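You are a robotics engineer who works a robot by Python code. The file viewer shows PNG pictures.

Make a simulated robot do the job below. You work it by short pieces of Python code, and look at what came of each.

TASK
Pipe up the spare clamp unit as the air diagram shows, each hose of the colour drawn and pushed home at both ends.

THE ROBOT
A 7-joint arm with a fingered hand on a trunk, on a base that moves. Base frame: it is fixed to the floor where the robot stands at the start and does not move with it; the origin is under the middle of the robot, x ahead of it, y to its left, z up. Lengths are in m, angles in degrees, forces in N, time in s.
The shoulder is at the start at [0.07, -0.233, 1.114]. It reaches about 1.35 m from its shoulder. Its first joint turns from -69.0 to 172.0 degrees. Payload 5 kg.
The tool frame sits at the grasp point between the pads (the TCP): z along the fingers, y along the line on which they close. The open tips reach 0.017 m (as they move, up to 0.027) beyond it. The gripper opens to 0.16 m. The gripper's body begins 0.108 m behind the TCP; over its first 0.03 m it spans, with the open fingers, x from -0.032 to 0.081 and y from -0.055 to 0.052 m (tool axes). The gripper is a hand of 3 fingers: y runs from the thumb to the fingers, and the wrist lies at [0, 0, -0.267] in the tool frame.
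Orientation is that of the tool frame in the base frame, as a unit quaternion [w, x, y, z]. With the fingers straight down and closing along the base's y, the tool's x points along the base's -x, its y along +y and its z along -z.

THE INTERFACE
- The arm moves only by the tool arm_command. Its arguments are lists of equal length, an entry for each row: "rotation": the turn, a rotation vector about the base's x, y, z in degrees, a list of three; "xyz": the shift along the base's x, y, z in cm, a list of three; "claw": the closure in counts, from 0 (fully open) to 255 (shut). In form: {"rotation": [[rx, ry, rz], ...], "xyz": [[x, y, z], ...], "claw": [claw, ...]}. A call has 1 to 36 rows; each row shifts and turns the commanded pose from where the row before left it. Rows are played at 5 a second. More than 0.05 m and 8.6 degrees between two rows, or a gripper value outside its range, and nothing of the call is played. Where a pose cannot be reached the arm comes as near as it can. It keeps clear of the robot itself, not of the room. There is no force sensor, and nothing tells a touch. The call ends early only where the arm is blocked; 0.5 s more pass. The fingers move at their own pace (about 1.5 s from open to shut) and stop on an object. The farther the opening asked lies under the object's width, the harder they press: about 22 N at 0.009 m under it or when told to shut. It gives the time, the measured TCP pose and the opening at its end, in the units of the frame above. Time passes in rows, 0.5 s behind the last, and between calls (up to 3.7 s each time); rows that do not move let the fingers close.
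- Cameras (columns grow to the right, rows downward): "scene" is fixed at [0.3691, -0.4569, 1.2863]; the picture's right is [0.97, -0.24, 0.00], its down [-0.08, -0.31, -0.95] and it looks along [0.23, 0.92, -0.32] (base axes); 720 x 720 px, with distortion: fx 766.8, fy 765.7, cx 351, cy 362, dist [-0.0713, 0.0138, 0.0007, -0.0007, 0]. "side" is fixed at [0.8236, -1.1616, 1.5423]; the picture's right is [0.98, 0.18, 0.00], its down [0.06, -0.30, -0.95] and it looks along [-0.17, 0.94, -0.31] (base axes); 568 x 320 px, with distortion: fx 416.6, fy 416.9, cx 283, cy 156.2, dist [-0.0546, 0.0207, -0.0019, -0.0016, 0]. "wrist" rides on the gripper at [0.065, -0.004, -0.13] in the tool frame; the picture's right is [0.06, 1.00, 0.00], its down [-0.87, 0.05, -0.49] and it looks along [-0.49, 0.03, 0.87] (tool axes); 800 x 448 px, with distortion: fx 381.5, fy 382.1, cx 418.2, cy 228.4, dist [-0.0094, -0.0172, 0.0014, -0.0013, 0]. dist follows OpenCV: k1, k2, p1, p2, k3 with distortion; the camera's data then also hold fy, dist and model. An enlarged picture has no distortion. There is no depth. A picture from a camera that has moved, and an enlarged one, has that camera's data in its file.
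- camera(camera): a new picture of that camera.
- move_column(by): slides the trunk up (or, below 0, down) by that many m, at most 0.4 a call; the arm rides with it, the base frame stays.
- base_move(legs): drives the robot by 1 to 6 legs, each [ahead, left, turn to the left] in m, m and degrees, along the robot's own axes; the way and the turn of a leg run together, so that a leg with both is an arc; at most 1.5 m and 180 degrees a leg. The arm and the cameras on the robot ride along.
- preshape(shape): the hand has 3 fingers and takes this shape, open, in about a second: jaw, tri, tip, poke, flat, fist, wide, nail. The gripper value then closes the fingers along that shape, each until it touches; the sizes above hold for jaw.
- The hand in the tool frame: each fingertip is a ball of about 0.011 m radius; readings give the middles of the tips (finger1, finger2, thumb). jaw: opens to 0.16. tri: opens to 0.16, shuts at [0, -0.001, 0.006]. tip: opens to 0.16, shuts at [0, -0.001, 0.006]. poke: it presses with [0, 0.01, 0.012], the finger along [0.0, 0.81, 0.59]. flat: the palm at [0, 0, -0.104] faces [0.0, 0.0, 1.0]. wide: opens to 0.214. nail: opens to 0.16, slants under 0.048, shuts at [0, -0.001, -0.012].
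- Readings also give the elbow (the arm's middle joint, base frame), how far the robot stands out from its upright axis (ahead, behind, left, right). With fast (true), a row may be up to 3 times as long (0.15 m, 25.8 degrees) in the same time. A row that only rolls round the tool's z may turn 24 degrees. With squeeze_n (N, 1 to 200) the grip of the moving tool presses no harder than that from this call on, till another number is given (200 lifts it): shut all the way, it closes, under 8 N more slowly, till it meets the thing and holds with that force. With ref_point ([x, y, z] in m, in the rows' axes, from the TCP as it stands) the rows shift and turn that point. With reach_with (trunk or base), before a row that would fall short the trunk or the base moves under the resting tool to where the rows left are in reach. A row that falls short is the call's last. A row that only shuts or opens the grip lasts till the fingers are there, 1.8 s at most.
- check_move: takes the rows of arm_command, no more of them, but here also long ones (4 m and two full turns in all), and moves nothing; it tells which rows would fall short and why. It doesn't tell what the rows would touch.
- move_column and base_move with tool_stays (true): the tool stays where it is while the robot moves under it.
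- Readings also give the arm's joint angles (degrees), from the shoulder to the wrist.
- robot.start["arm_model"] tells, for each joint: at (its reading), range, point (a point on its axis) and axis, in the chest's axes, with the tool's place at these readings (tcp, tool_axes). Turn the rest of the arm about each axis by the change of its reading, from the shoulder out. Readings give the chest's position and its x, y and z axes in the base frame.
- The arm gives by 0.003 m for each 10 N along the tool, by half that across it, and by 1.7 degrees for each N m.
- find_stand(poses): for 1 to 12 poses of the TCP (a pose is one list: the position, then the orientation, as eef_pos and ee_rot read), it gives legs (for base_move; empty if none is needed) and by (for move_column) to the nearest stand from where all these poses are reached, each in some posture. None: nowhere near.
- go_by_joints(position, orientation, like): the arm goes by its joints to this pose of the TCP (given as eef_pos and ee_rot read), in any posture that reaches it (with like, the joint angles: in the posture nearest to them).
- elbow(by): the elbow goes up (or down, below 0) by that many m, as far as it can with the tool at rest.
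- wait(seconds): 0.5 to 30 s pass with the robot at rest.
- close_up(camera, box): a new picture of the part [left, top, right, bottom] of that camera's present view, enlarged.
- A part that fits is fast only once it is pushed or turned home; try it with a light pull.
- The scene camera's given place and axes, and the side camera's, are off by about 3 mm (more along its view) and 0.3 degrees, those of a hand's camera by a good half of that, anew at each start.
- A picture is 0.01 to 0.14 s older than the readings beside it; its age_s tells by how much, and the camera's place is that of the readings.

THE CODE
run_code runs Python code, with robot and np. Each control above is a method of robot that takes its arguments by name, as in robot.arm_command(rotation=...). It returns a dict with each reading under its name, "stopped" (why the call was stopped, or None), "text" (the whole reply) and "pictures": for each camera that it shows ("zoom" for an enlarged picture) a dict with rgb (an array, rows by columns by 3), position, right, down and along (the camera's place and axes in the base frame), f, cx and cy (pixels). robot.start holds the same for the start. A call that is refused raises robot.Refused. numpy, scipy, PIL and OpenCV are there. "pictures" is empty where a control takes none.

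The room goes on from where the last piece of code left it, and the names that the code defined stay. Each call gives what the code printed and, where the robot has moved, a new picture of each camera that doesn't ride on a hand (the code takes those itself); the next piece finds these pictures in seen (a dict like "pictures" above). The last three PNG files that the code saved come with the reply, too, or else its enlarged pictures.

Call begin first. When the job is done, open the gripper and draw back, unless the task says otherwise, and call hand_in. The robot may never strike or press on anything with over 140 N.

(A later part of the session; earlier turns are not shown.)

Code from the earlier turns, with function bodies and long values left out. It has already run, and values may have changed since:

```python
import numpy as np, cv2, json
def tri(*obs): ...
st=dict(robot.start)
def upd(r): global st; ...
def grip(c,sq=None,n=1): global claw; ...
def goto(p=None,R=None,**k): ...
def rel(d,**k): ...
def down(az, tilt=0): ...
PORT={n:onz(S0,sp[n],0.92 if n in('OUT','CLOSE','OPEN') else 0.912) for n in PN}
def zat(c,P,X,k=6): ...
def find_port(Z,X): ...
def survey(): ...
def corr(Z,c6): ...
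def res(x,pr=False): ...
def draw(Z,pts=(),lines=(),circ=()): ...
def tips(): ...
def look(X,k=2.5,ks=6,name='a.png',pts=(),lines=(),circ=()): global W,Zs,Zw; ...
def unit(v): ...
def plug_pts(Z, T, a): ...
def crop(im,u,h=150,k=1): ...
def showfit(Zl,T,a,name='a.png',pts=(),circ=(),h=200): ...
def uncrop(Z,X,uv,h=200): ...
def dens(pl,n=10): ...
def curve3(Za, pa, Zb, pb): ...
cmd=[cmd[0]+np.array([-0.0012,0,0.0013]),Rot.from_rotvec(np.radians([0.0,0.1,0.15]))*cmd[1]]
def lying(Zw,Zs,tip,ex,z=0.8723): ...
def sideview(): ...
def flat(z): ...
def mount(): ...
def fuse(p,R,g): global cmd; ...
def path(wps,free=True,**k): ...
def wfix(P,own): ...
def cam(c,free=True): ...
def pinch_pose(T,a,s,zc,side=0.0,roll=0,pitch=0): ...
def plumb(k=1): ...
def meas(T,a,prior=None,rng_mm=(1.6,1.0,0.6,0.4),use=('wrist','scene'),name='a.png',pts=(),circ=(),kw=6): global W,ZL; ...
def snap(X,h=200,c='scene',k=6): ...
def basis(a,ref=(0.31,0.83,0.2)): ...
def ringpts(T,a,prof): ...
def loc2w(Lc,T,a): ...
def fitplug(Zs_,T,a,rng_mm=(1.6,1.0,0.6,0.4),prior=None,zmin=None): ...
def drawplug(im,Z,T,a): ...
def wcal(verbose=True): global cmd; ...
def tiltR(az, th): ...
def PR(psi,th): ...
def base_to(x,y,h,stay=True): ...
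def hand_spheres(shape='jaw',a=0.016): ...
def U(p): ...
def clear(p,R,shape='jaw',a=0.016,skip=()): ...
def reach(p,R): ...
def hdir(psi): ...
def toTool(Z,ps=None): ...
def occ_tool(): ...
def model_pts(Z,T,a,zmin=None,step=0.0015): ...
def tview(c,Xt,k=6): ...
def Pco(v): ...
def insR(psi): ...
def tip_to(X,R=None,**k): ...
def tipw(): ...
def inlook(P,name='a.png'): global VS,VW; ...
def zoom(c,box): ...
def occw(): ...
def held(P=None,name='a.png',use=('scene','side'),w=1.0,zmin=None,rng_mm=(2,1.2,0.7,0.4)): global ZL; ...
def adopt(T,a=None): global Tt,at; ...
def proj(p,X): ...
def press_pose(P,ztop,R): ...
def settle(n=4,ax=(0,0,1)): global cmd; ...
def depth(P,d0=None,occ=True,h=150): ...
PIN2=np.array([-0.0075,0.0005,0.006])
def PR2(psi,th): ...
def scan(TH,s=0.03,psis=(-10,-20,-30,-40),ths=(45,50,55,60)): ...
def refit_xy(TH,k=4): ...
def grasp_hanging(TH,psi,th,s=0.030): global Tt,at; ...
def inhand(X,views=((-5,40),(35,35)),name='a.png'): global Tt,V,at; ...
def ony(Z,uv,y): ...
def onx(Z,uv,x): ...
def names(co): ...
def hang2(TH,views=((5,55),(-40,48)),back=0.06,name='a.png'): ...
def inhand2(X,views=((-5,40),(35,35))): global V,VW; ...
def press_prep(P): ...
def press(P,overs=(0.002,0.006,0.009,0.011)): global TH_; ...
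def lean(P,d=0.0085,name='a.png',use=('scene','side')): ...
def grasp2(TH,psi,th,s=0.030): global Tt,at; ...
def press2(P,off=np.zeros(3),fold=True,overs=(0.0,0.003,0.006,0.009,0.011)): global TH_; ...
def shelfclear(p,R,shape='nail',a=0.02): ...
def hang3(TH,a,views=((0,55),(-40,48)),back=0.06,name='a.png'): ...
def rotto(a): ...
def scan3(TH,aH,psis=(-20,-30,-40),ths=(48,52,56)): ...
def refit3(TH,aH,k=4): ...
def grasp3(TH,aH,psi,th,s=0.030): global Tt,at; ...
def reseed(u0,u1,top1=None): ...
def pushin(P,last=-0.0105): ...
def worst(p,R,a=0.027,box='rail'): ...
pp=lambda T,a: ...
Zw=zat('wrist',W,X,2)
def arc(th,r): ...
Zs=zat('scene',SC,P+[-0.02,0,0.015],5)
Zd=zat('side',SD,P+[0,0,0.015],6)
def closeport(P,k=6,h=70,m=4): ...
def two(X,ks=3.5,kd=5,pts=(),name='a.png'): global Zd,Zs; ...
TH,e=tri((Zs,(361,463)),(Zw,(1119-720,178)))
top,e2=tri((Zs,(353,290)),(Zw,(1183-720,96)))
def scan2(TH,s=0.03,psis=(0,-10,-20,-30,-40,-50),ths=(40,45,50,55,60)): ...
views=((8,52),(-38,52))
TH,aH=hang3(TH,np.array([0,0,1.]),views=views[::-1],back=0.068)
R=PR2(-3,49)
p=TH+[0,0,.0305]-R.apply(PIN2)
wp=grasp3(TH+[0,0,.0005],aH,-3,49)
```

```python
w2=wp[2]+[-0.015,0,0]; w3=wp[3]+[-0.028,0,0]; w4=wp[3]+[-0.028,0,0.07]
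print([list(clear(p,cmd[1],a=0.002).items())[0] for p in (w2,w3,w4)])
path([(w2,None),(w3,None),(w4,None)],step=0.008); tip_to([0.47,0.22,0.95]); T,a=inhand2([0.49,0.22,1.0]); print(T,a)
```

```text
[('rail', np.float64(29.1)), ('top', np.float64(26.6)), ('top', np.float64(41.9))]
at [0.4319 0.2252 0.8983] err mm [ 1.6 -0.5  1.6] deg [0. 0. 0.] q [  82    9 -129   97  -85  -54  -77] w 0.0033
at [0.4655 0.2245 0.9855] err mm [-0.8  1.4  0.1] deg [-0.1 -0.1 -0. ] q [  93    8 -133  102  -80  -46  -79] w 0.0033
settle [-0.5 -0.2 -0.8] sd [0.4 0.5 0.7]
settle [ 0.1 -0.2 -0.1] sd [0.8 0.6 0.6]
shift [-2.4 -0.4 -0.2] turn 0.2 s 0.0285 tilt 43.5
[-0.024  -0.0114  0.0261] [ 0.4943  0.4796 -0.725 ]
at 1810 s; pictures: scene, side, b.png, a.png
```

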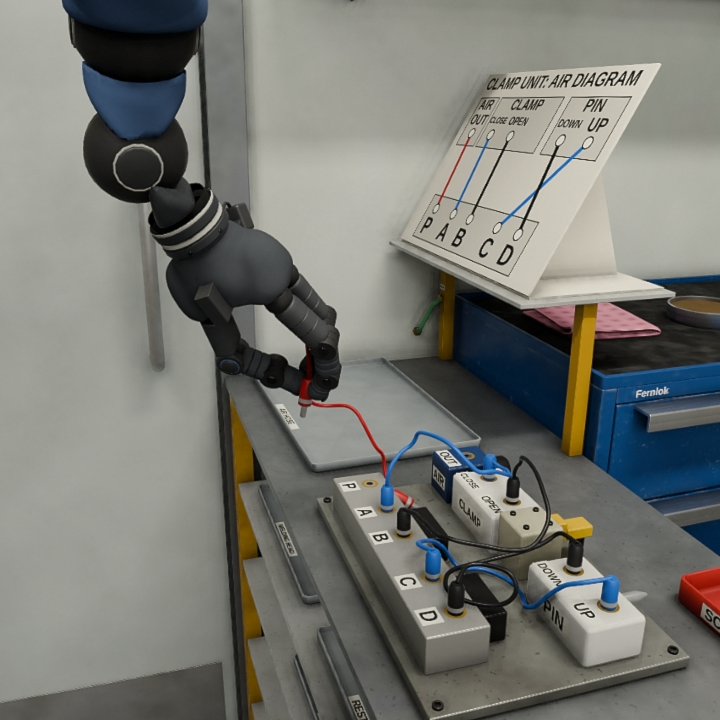

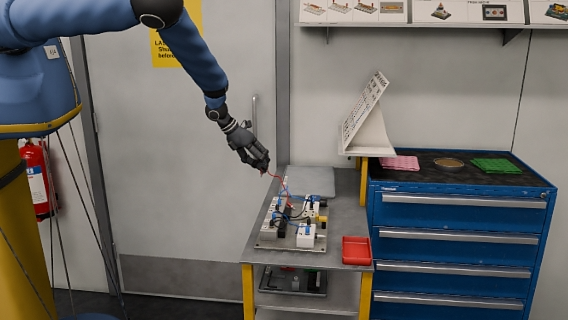

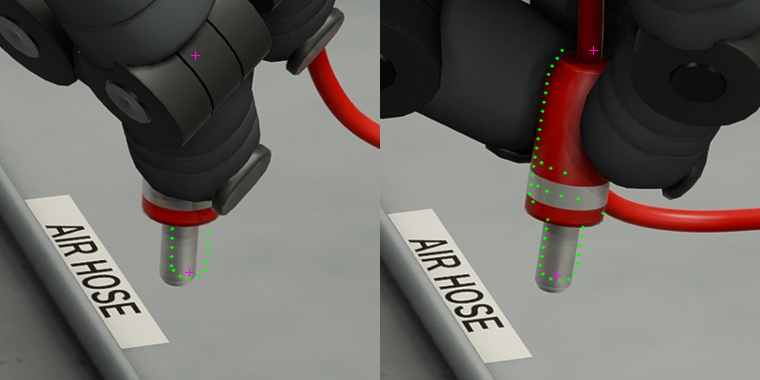

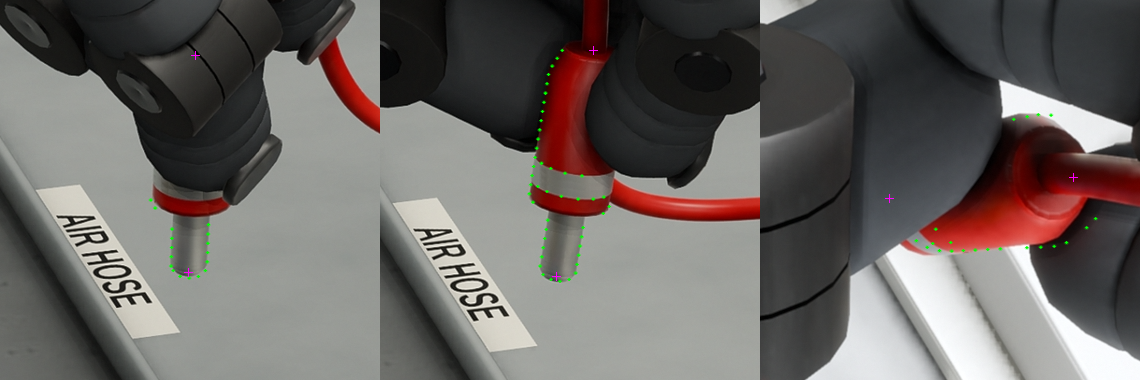

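```python
Tt,at=T,a
R=insR(0); tip_to([0.47,0.22,0.99],R,step=0.008,astep=3)
look(np.array([0.50,0.23,1.0]),k=1.0,ks=3,name='b.png'); two(np.array([0.52,0.23,0.98]),ks=3,kd=5)
```

```text
at [0.4701 0.2291 1.0263] err mm [-0.2  0.6  0. ] deg [-0.1  0.3 -0.1] q [  95   19 -125  108  -72  -47 -111] w 0.0031
at 1812 s; pictures: scene, side, b.png, a.png
```

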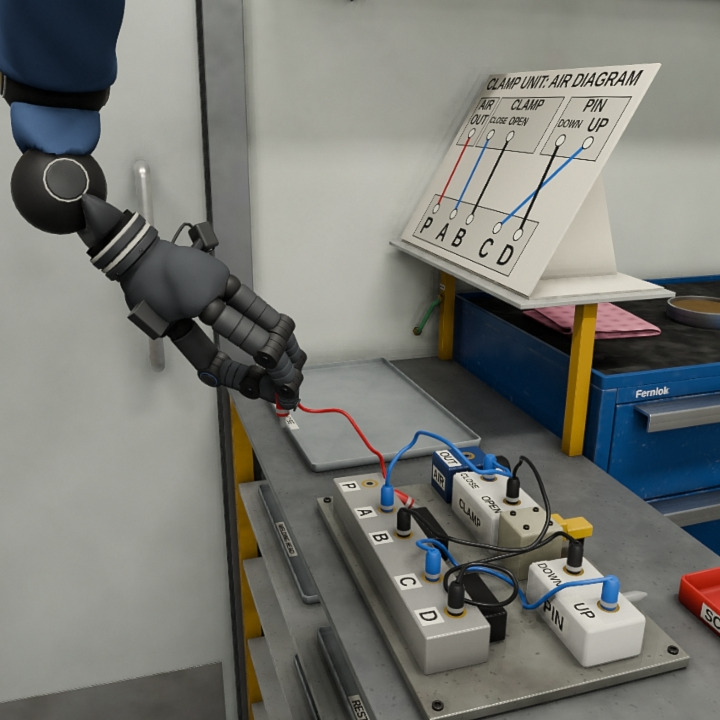

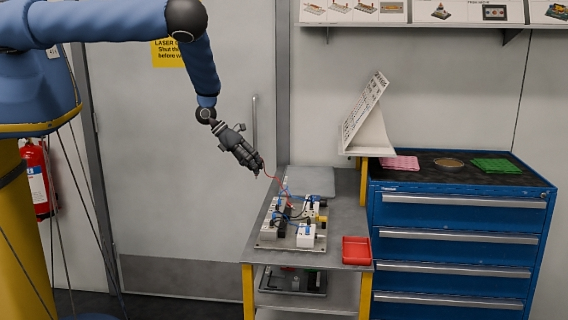

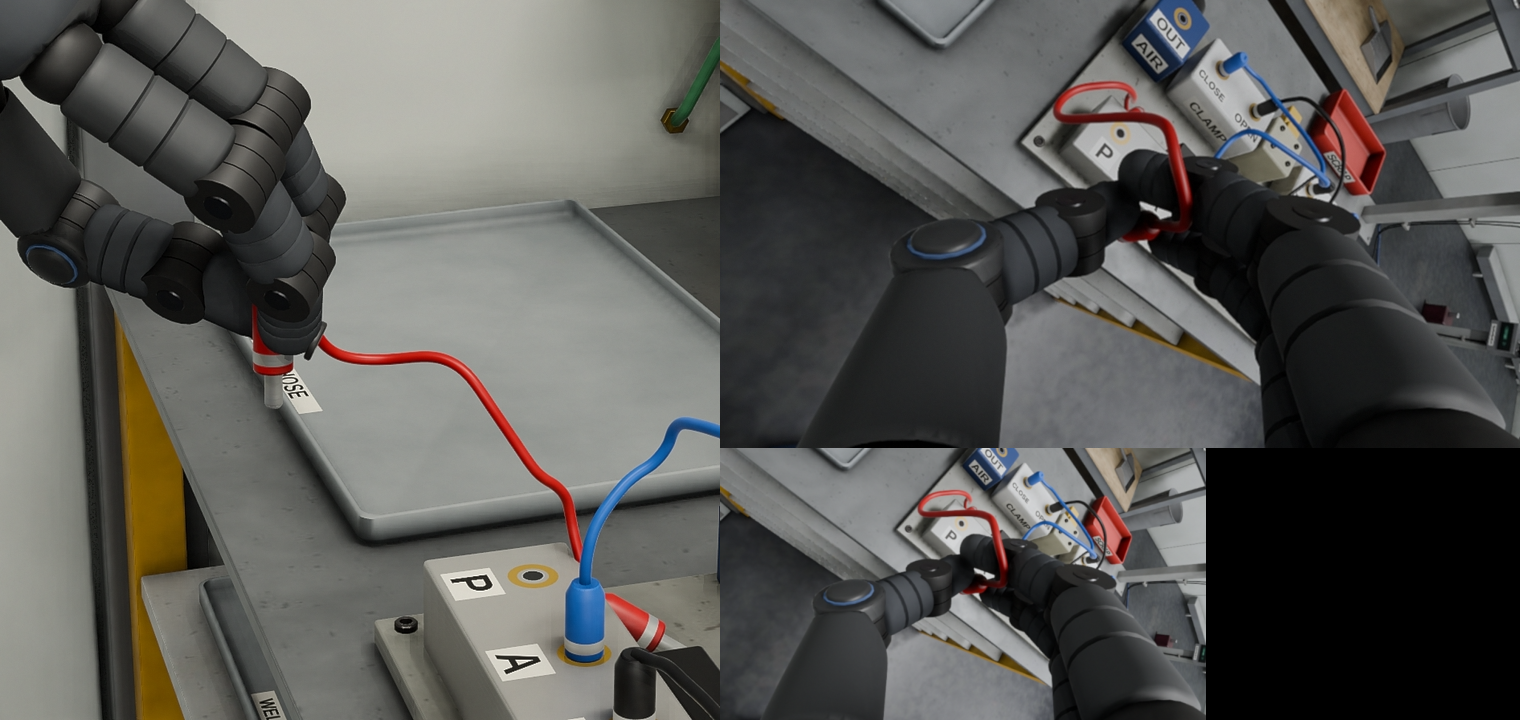

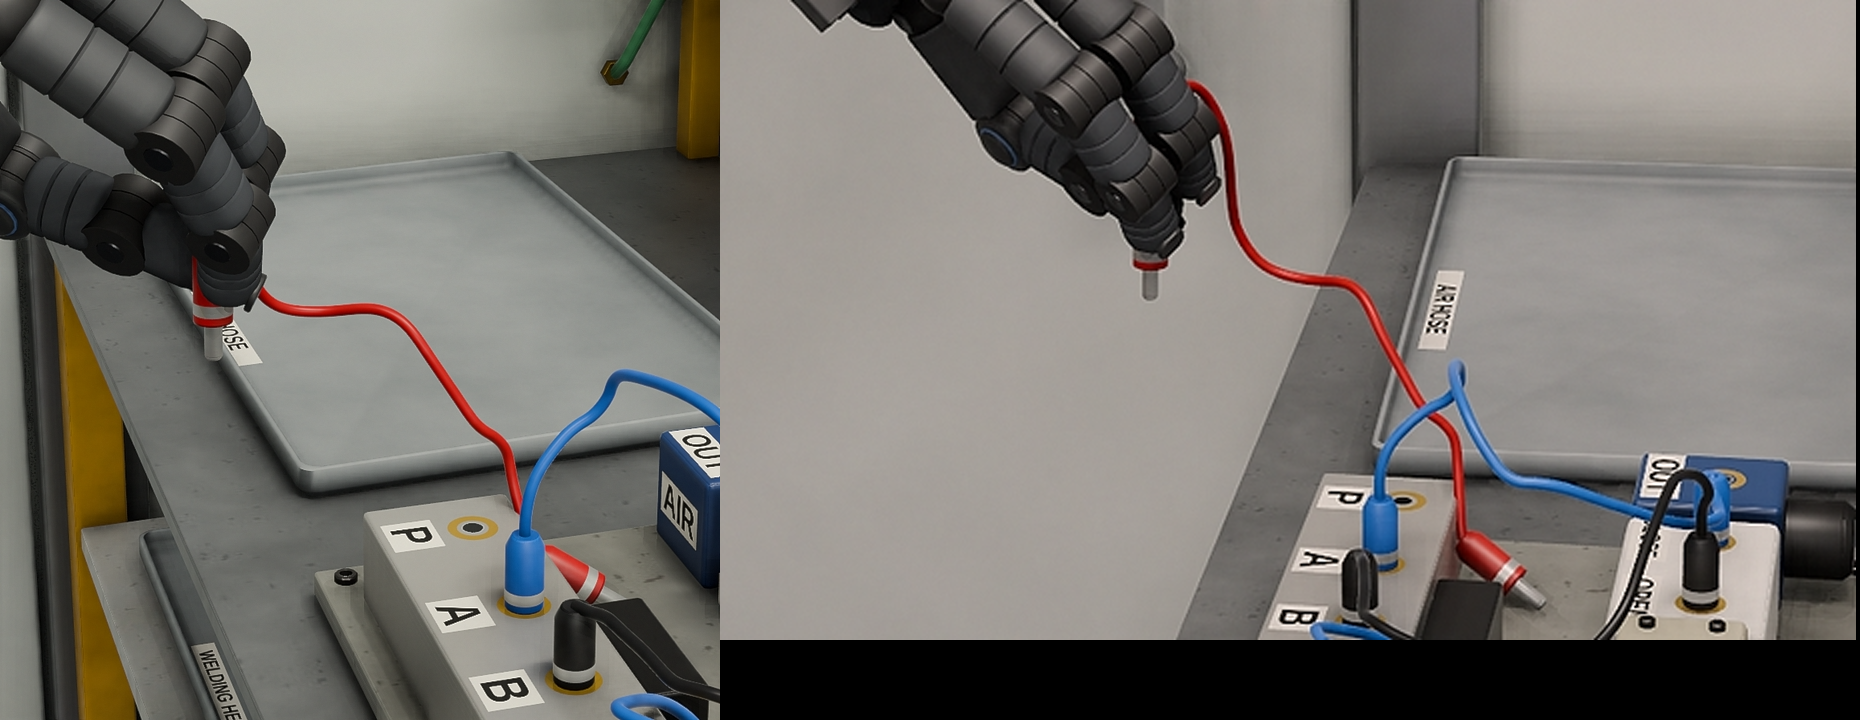

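```python
for X in ([0.53,0.21,1.04],[0.56,0.20,1.10],[0.565,0.20,1.17]): tip_to(X,R,step=0.01,verbose=False)
two(np.array([0.58,0.23,1.04]),ks=2,kd=4,name='b.png')
tip_to([0.50,0.27,1.16],R,step=0.01); upd(robot.wait(seconds=1))
two(np.array([0.52,0.29,1.04]),ks=2,kd=4)
```

```text
at [0.5016 0.2786 1.1961] err mm [ 1.3  0.1 -0.2] deg [ 0.  -0.   0.1] q [ 109   17 -121  108  -75  -32 -112] w 0.0031
at 1822 s; pictures: scene, side, b.png, a.png
```

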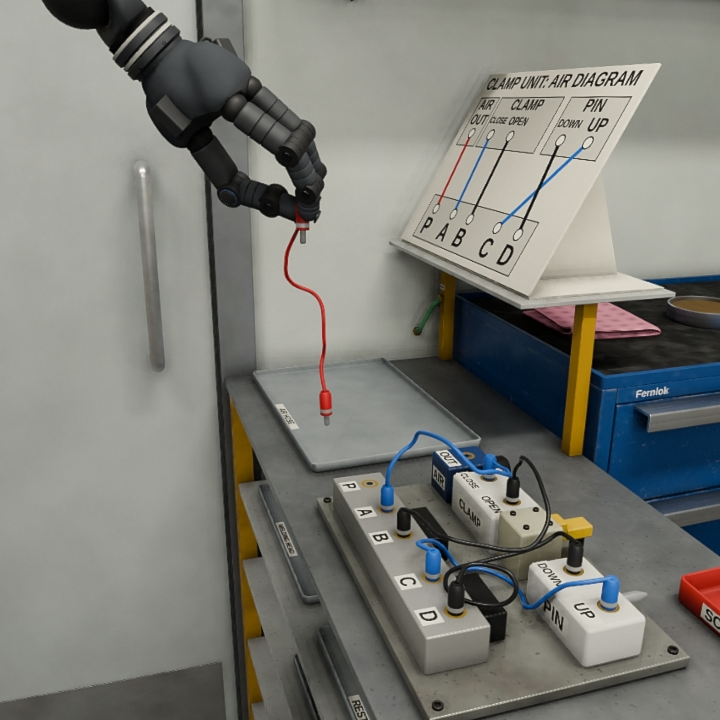

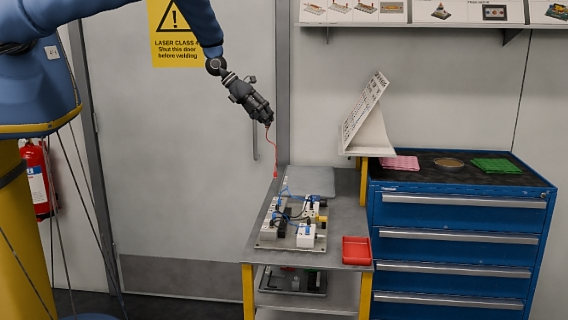

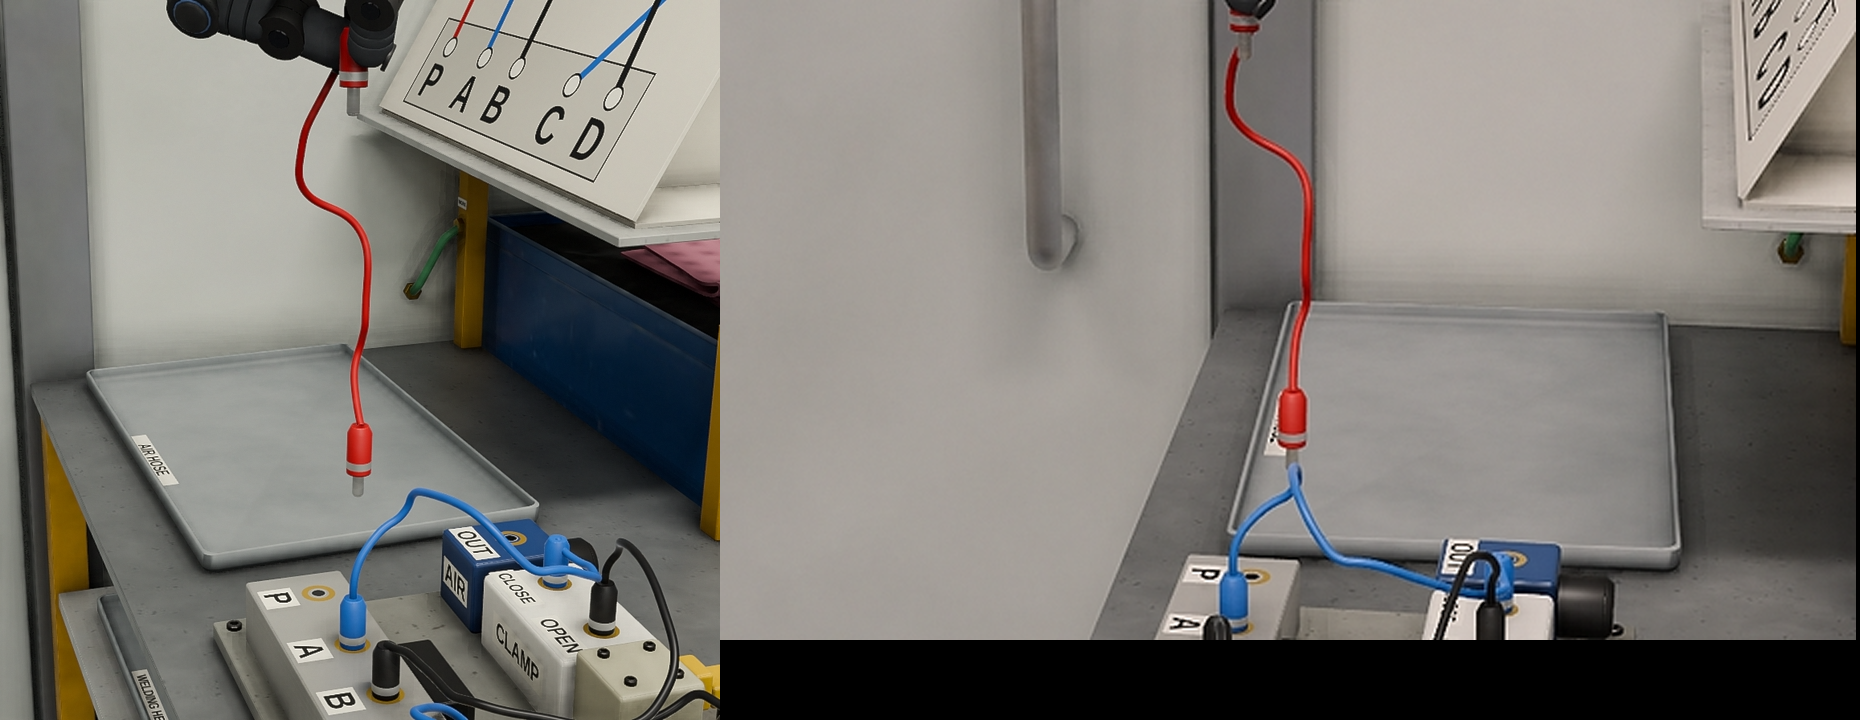

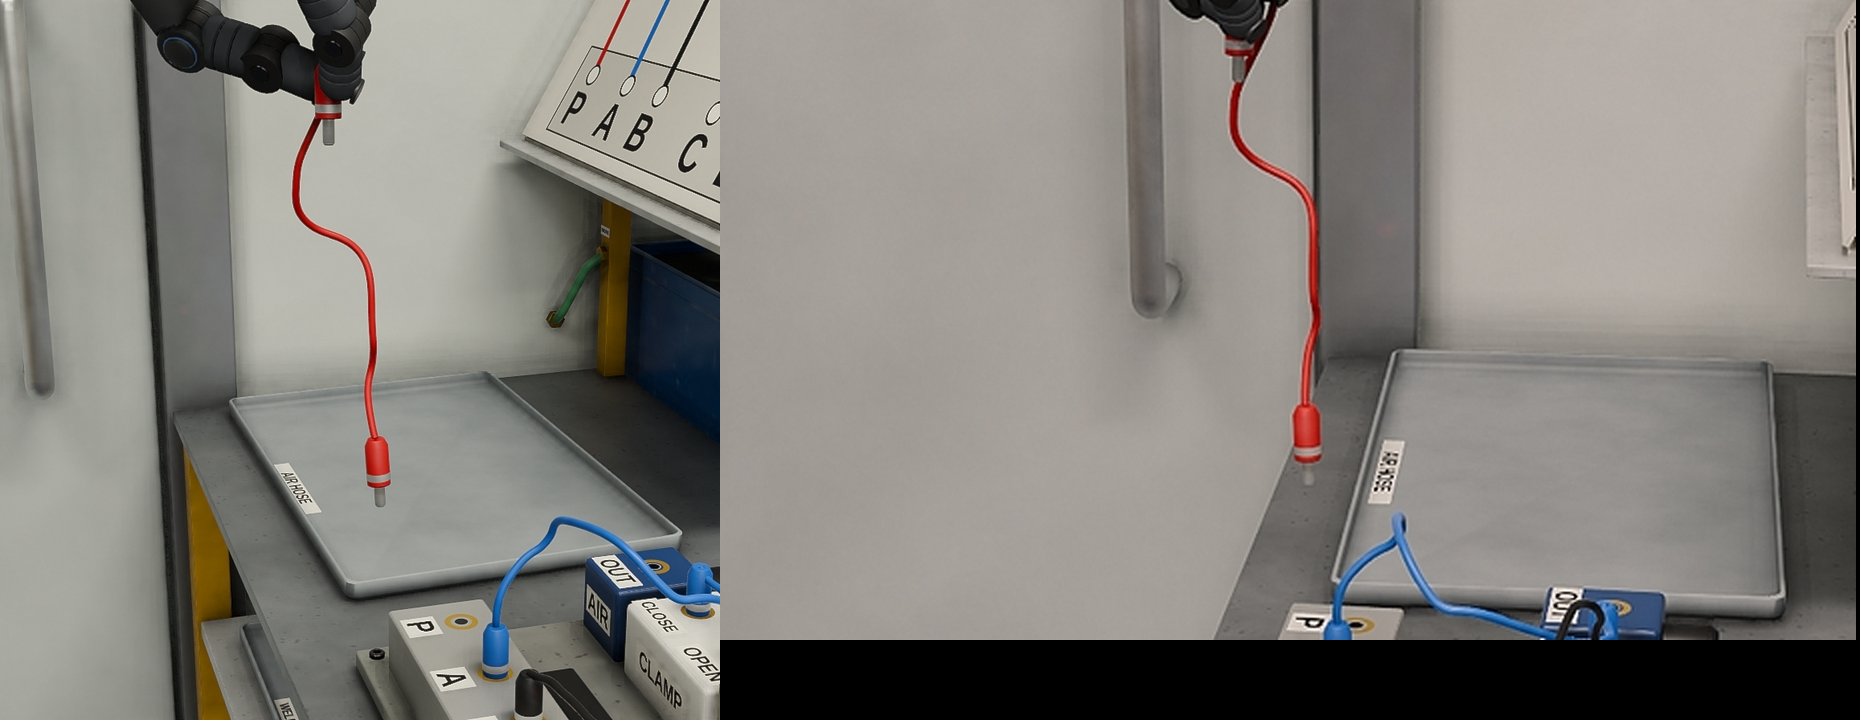

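```python
Tf,e=tri((Zs,(380,505)),(Zd,((1308-720)/2,484/2))); print(Tf,e,Tf-tipw())
P=np.array(PORT['OUT'])
for psi in (-20,-10,0,10,20,30,40,50):
    R_=insR(psi); p=P+[0,0,-0.0095]-R_.apply(Tt); print(psi,clear(p,R_,a=0.002),clear(p+[0,0,0.003],R_,a=0.022),shelfclear(p,R_,'jaw',0.022),reach(p,R_))
```

```text
[0.5288 0.2854 0.958 ] [0.0006 0.0006] [ 0.0283  0.0153 -0.202 ]
-20 {'air': np.float64(4.8), 'CLOSE': np.float64(22.3), 'clamp': np.float64(24.3)} {'air': np.float64(4.2), 'CLOSE': np.float64(12.6), 'clamp': np.float64(21.1)} (87.5, 352.8) True
-10 {'air': np.float64(4.8), 'CLOSE': np.float64(20.1), 'clamp': np.float64(23.6)} {'air': np.float64(4.2), 'CLOSE': np.float64(12.0), 'clamp': np.float64(21.3)} (84.1, 390.6) True
0 {'air': np.float64(4.8), 'CLOSE': np.float64(18.6), 'clamp': np.float64(23.1)} {'air': np.float64(4.2), 'CLOSE': np.float64(12.8), 'clamp': np.float64(21.7)} (80.7, 411.0) True
10 {'air': np.float64(4.8), 'CLOSE': np.float64(17.7), 'clamp': np.float64(22.7)} {'air': np.float64(4.2), 'CLOSE': np.float64(15.0), 'clamp': np.float64(22.5)} (77.6, 422.4) True
20 {'air': np.float64(4.8), 'CLOSE': np.float64(17.5), 'clamp': np.float64(22.6)} {'air': np.float64(4.2), 'CLOSE': np.float64(18.3), 'clamp': np.float64(23.6)} (74.6, 435.1) True
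30 {'air': np.float64(4.8), 'CLOSE': np.float64(17.9), 'clamp': np.float64(22.7)} {'air': np.float64(4.2), 'CLOSE': np.float64(22.3), 'clamp': np.float64(25.0)} (72.0, 448.9) True
40 {'air': np.float64(4.8), 'CLOSE': np.float64(19.4), 'clamp': np.float64(22.9)} {'air': np.float64(4.2), 'CLOSE': np.float64(26.8), 'clamp': np.float64(26.8)} (69.8, 460.0) False
50 {'air': np.float64(4.8), 'CLOSE': np.float64(21.7), 'clamp': np.float64(23.1)} {'air': np.float64(4.2), 'clamp': np.float64(28.9), 'manifold': np.float64(30.3)} (68.0, 457.5) False
at 1823 s; pictures: scene, side
```

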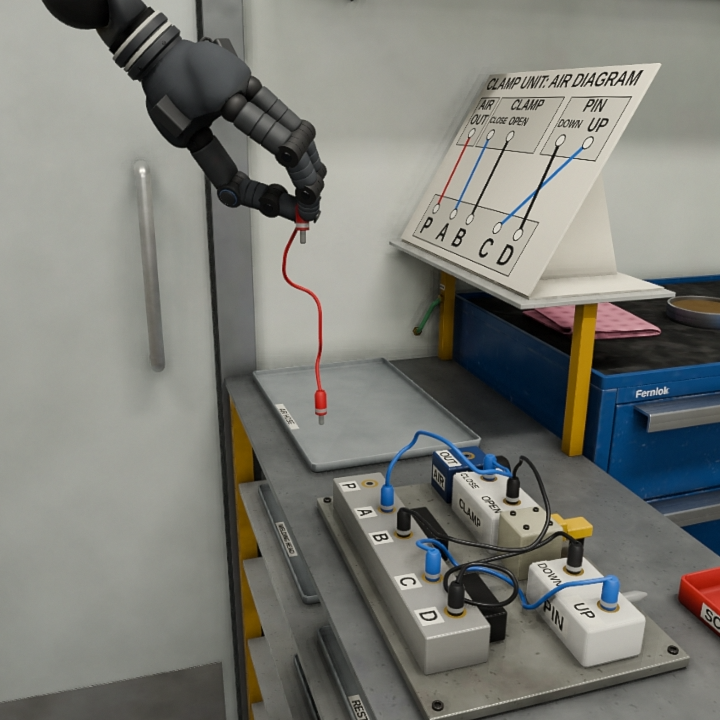

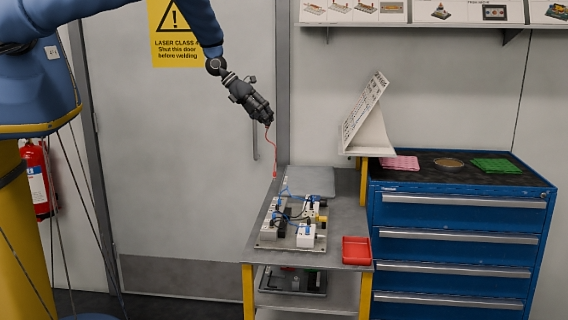

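```python
R=insR(8)
tip_to([0.485,0.296,1.09],R,step=0.008); upd(robot.wait(seconds=1.5))
for X in ([0.485,0.296,1.063],[0.52,0.296,1.035],[0.57,0.29,1.01]): tip_to(X,R,step=0.006,verbose=False)
two(np.array([0.58,0.29,0.94]),ks=2.8,kd=5,name='b.png')
for X in ([0.63,0.275,0.975],[0.665,0.26,0.95]): tip_to(X,R,step=0.006,verbose=False)
tip_to(P+[0,0,0.015],R,step=0.005)
two(np.array([0.60,0.29,0.92]),ks=2.8,kd=5)
```

```text
at [0.4855 0.3046 1.1265] err mm [1.4 0.1 0.2] deg [0.2 0.3 0.1] q [ 104   16 -124  108  -67  -39 -121] w 0.0031
at [0.6762 0.264  0.9692] err mm [-0.3 -1.1 -0.4] deg [ 0.1  0.1 -0.1] q [  93   19 -132   81  -38  -34 -150] w 0.0031
at 1839 s; pictures: scene, side, b.png, a.png
```

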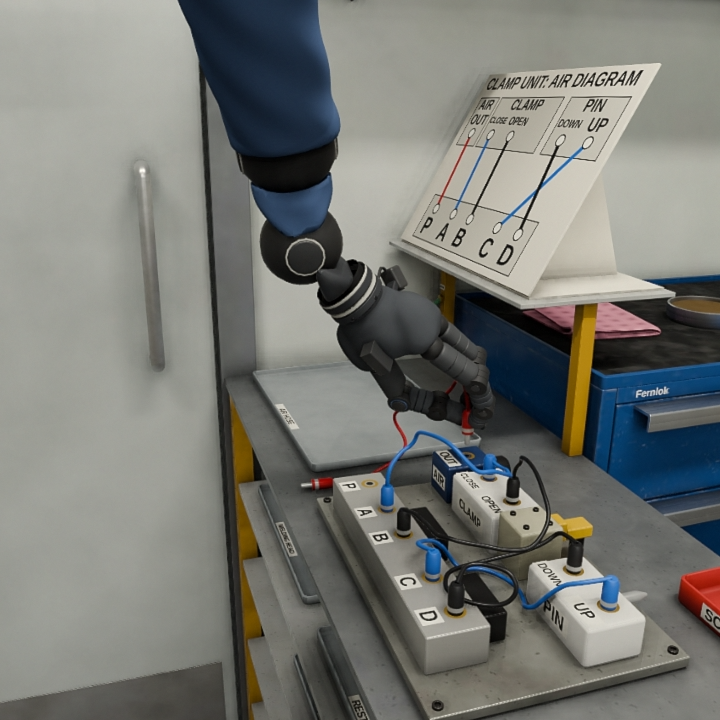

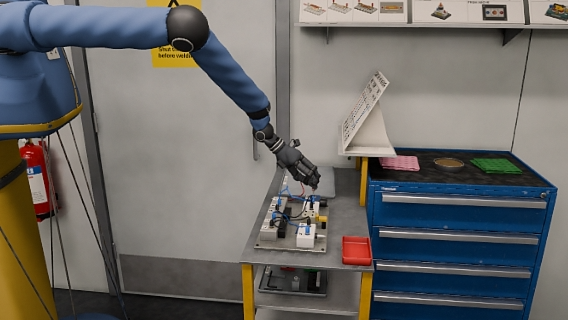

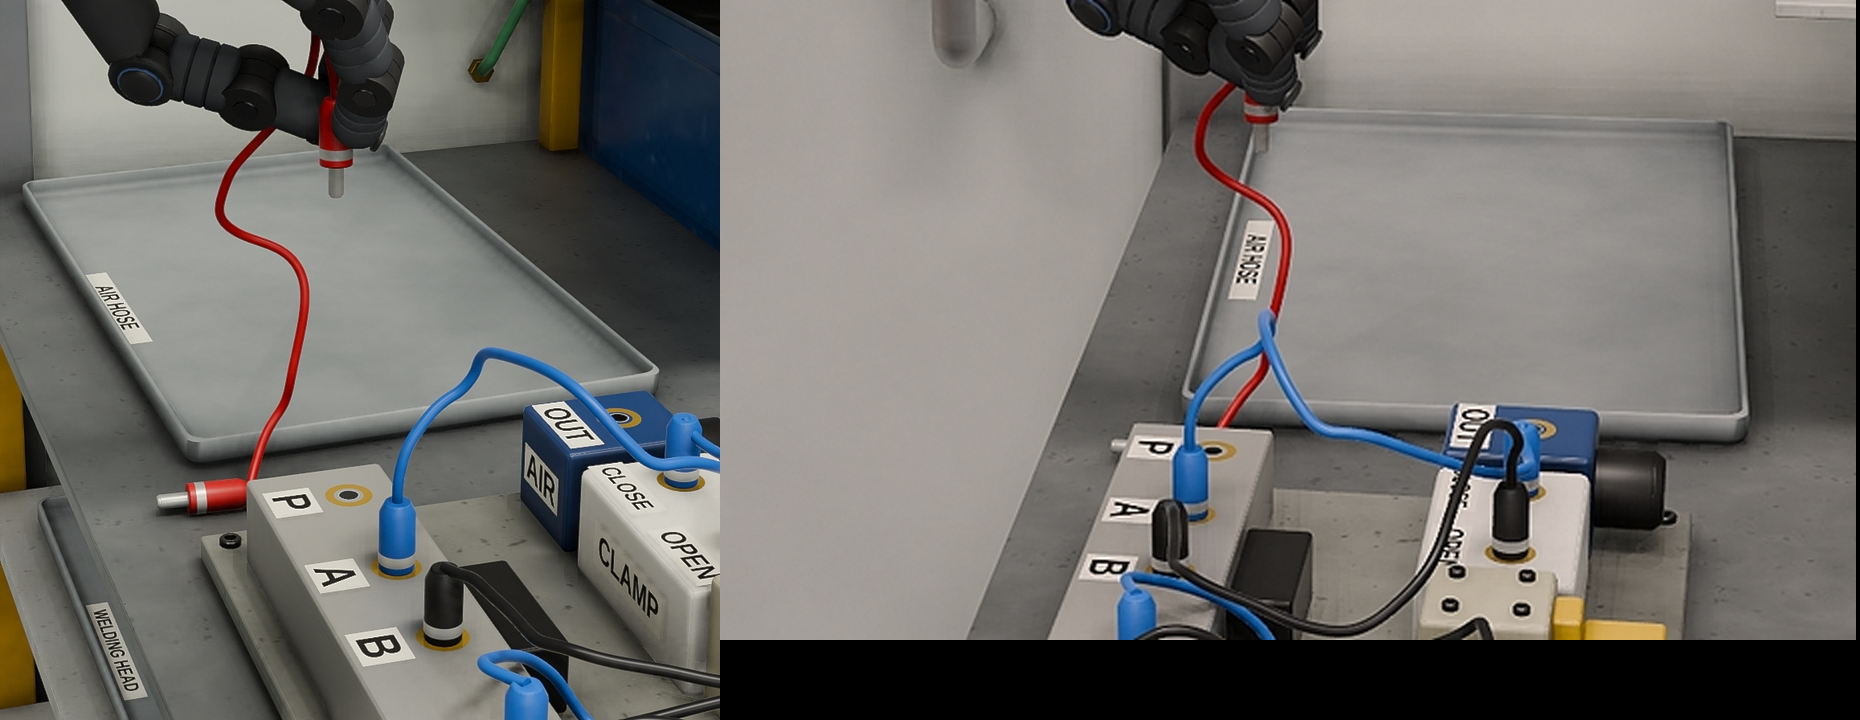

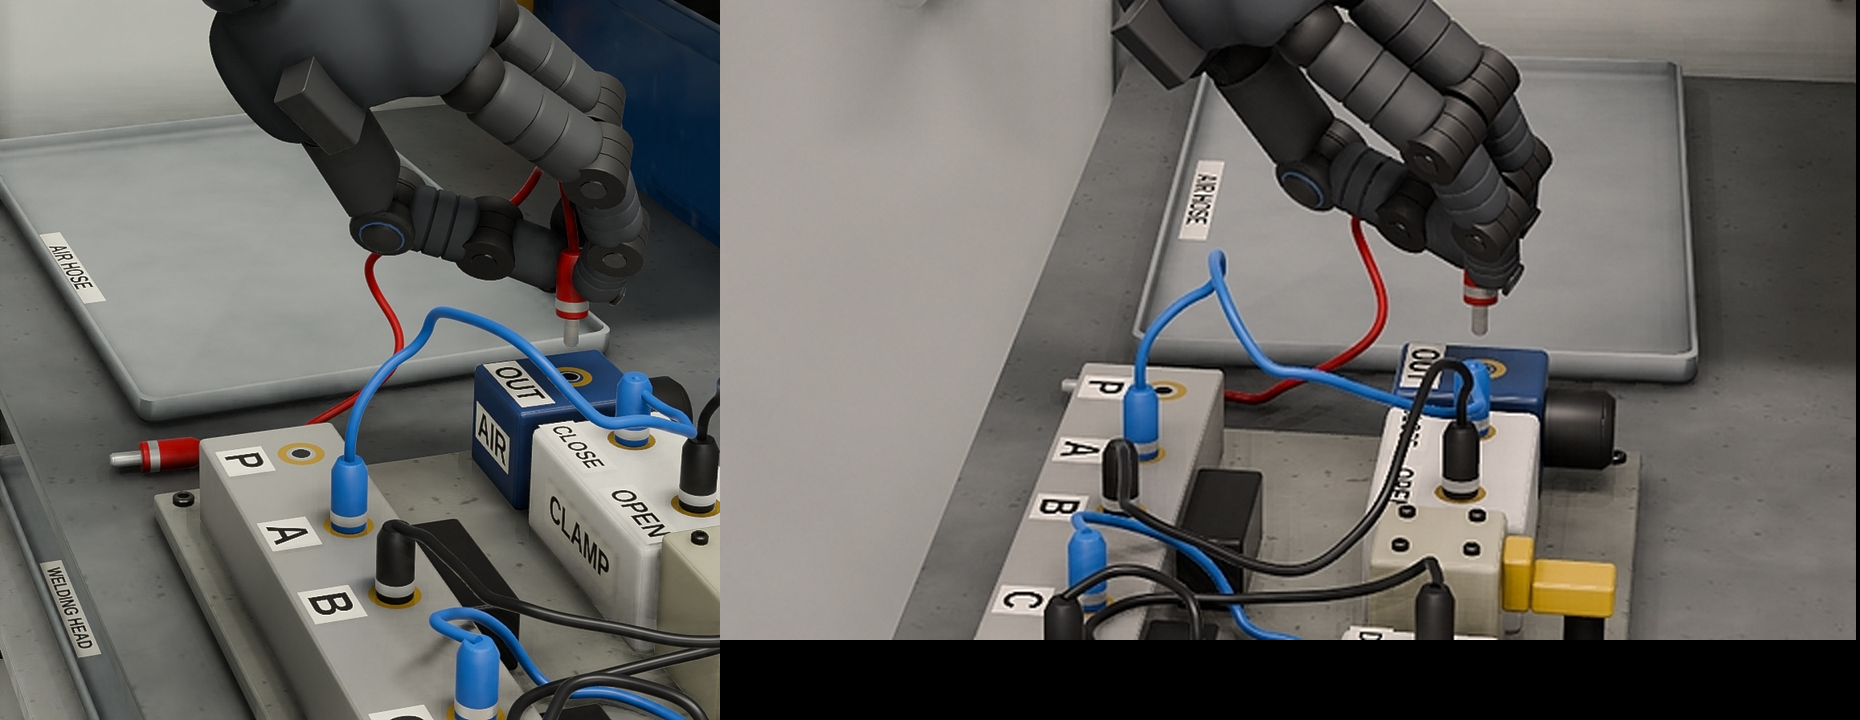

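```python
tip_to(P+[0,0,.005],R,step=0.004); settle(2); T,a=held(P,use=('scene','side','wrist'),w=2)
```

```text
at [0.6774 0.2655 0.9594] err mm [ 0.9  0.4 -0.2] deg [ 0.1  0.1 -0.1] q [  92   18 -132   80  -38  -34 -151] w 0.0031
settle [ 0.1  0.2 -0.2] sd [0.6 0.2 0.4]
tip-pred [-0.9 -0.1 -0.5] tip-port [-0.6  0.3  4.2] lean deg [-0.1  2.3]
at 1841 s; pictures: scene, side, a.png
```

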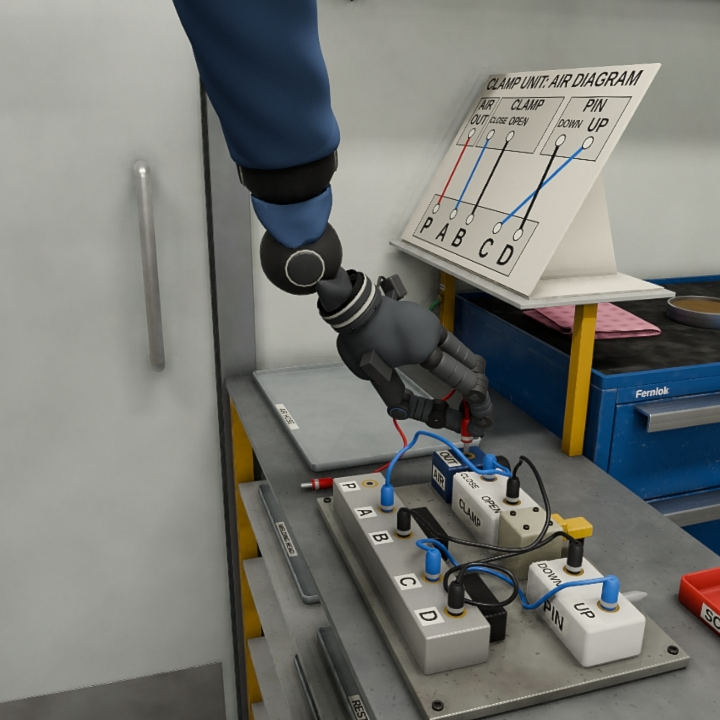

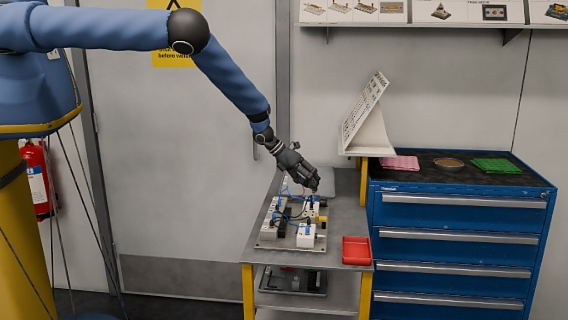

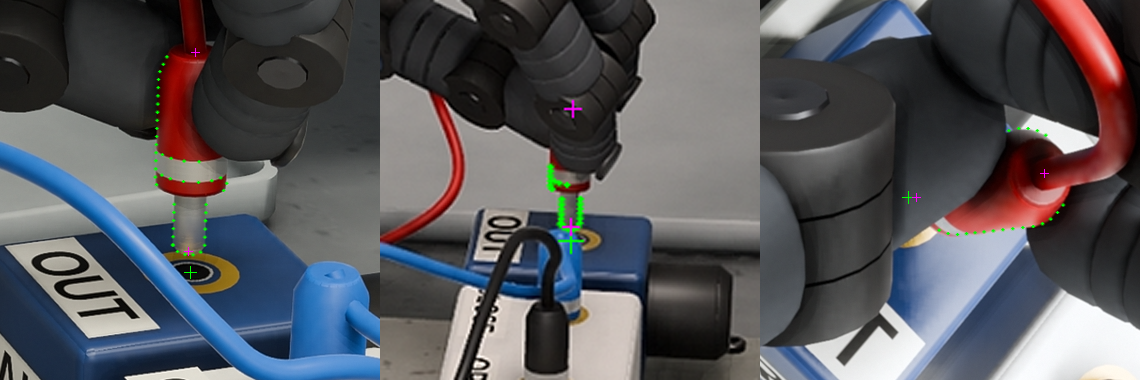

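```python
adopt(T,unit(a+np.array([0,-0.01,0]))); R=insR(8); tip_to(P+[0,0,.002],R,free=False); settle(3); T,a=held(P,use=('scene','side','wrist'),w=2,name='b.png')
if np.linalg.norm((T-P)[:2])<0.0016:
    adopt(T); d=pushin(P)
```

```text
at [0.6779 0.2652 0.9582] err mm [0.1 1.2 0.8] deg [-0.2 -0.3  0.1] q [  92   19 -132   80  -37  -35 -149] w 0.0031
settle [-0.5  0.5 -0.4] sd [0.6 0.6 1. ]
tip-pred [ 0.8 -0.9  0.3] tip-port [ 0.5 -0.5  2.5] lean deg [-0.1  0.8]
at [0.6771 0.2662 0.956 ] err mm [0.4 1.2 0.6] deg [-0. -0. -0.] q [  92   19 -132   80  -37  -35 -149] w 0.0031
at [0.6755 0.2653 0.9524] err mm [-1.2  0.3  1.3] deg [-0. -0. -0.] q [  91   18 -132   80  -37  -35 -149] w 0.0031
depth 2.5 (score 12.9)
at [0.6773 0.2646 0.9474] err mm [ 0.6 -0.4  2.8] deg [-0.  -0.1  0.1] q [  91   18 -132   79  -36  -35 -150] w 0.003
depth 7.3 (score 13.8)
[[0.0151, 0.0011, 0.0033], [-0.0148, 0.0148, 0.0056], [0.0006, -0.0117, 0.0033]]
at 1845 s; pictures: scene, side, b.png, a.png
```

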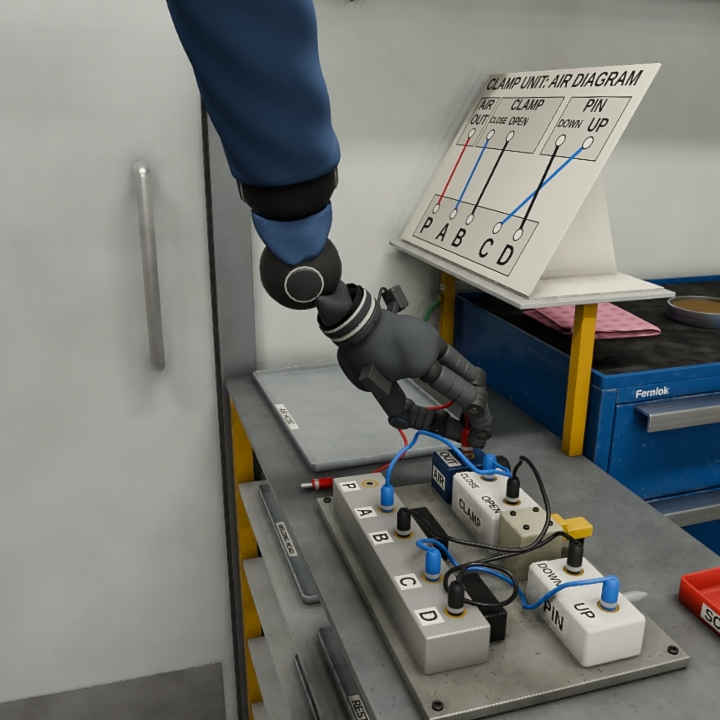

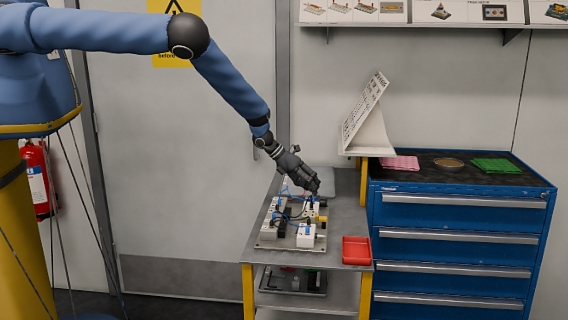

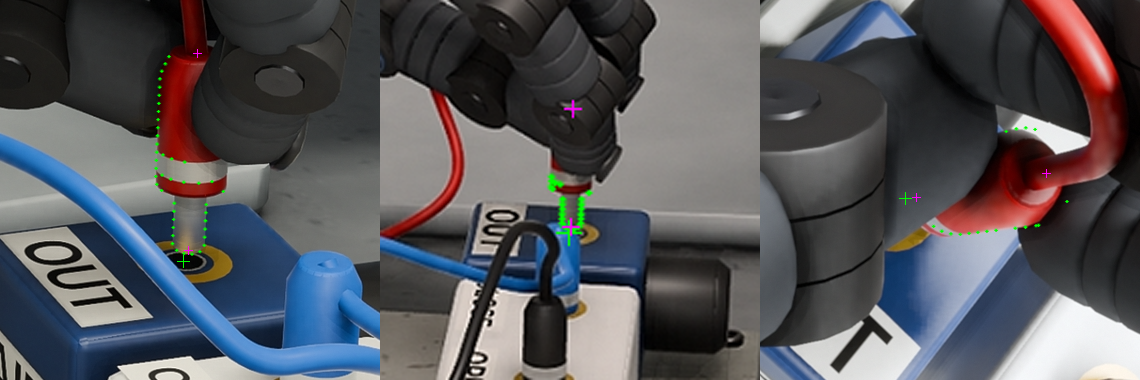

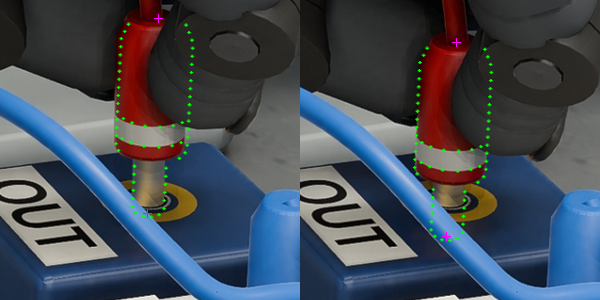

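```python
tip_to(P+[0,0,-.0085],free=False); grip(238); grip(226); rel([0,0,0.002],free=False); grip(214)
d,im=depth(P); look(P+[0,0,0.04],k=1.2,ks=4); two(P+[-0.02,0,0.03],ks=4,kd=6,name='b.png')
for t in st['fingertips']: print(np.round((cmd[0]+cmd[1].apply(t)-P)*1000,1))
```

```text
at [0.6771 0.2654 0.9481] err mm [0.4 0.4 1.5] deg [ 0.  -0.1 -0. ] q [  91   18 -132   80  -36  -35 -150] w 0.003
at [0.6779 0.2651 0.9498] err mm [1.2 0.1 1.2] deg [ 0.  -0.1 -0. ] q [  91   18 -132   80  -37  -35 -150] w 0.0166
depth 7.1 (score 13.4)
[23.5  4.9 44.6]
[ 11.  -18.   28.8]
[-11.7  25.3  16.2]
at 1849 s; pictures: scene, side, a.png, b.png
```

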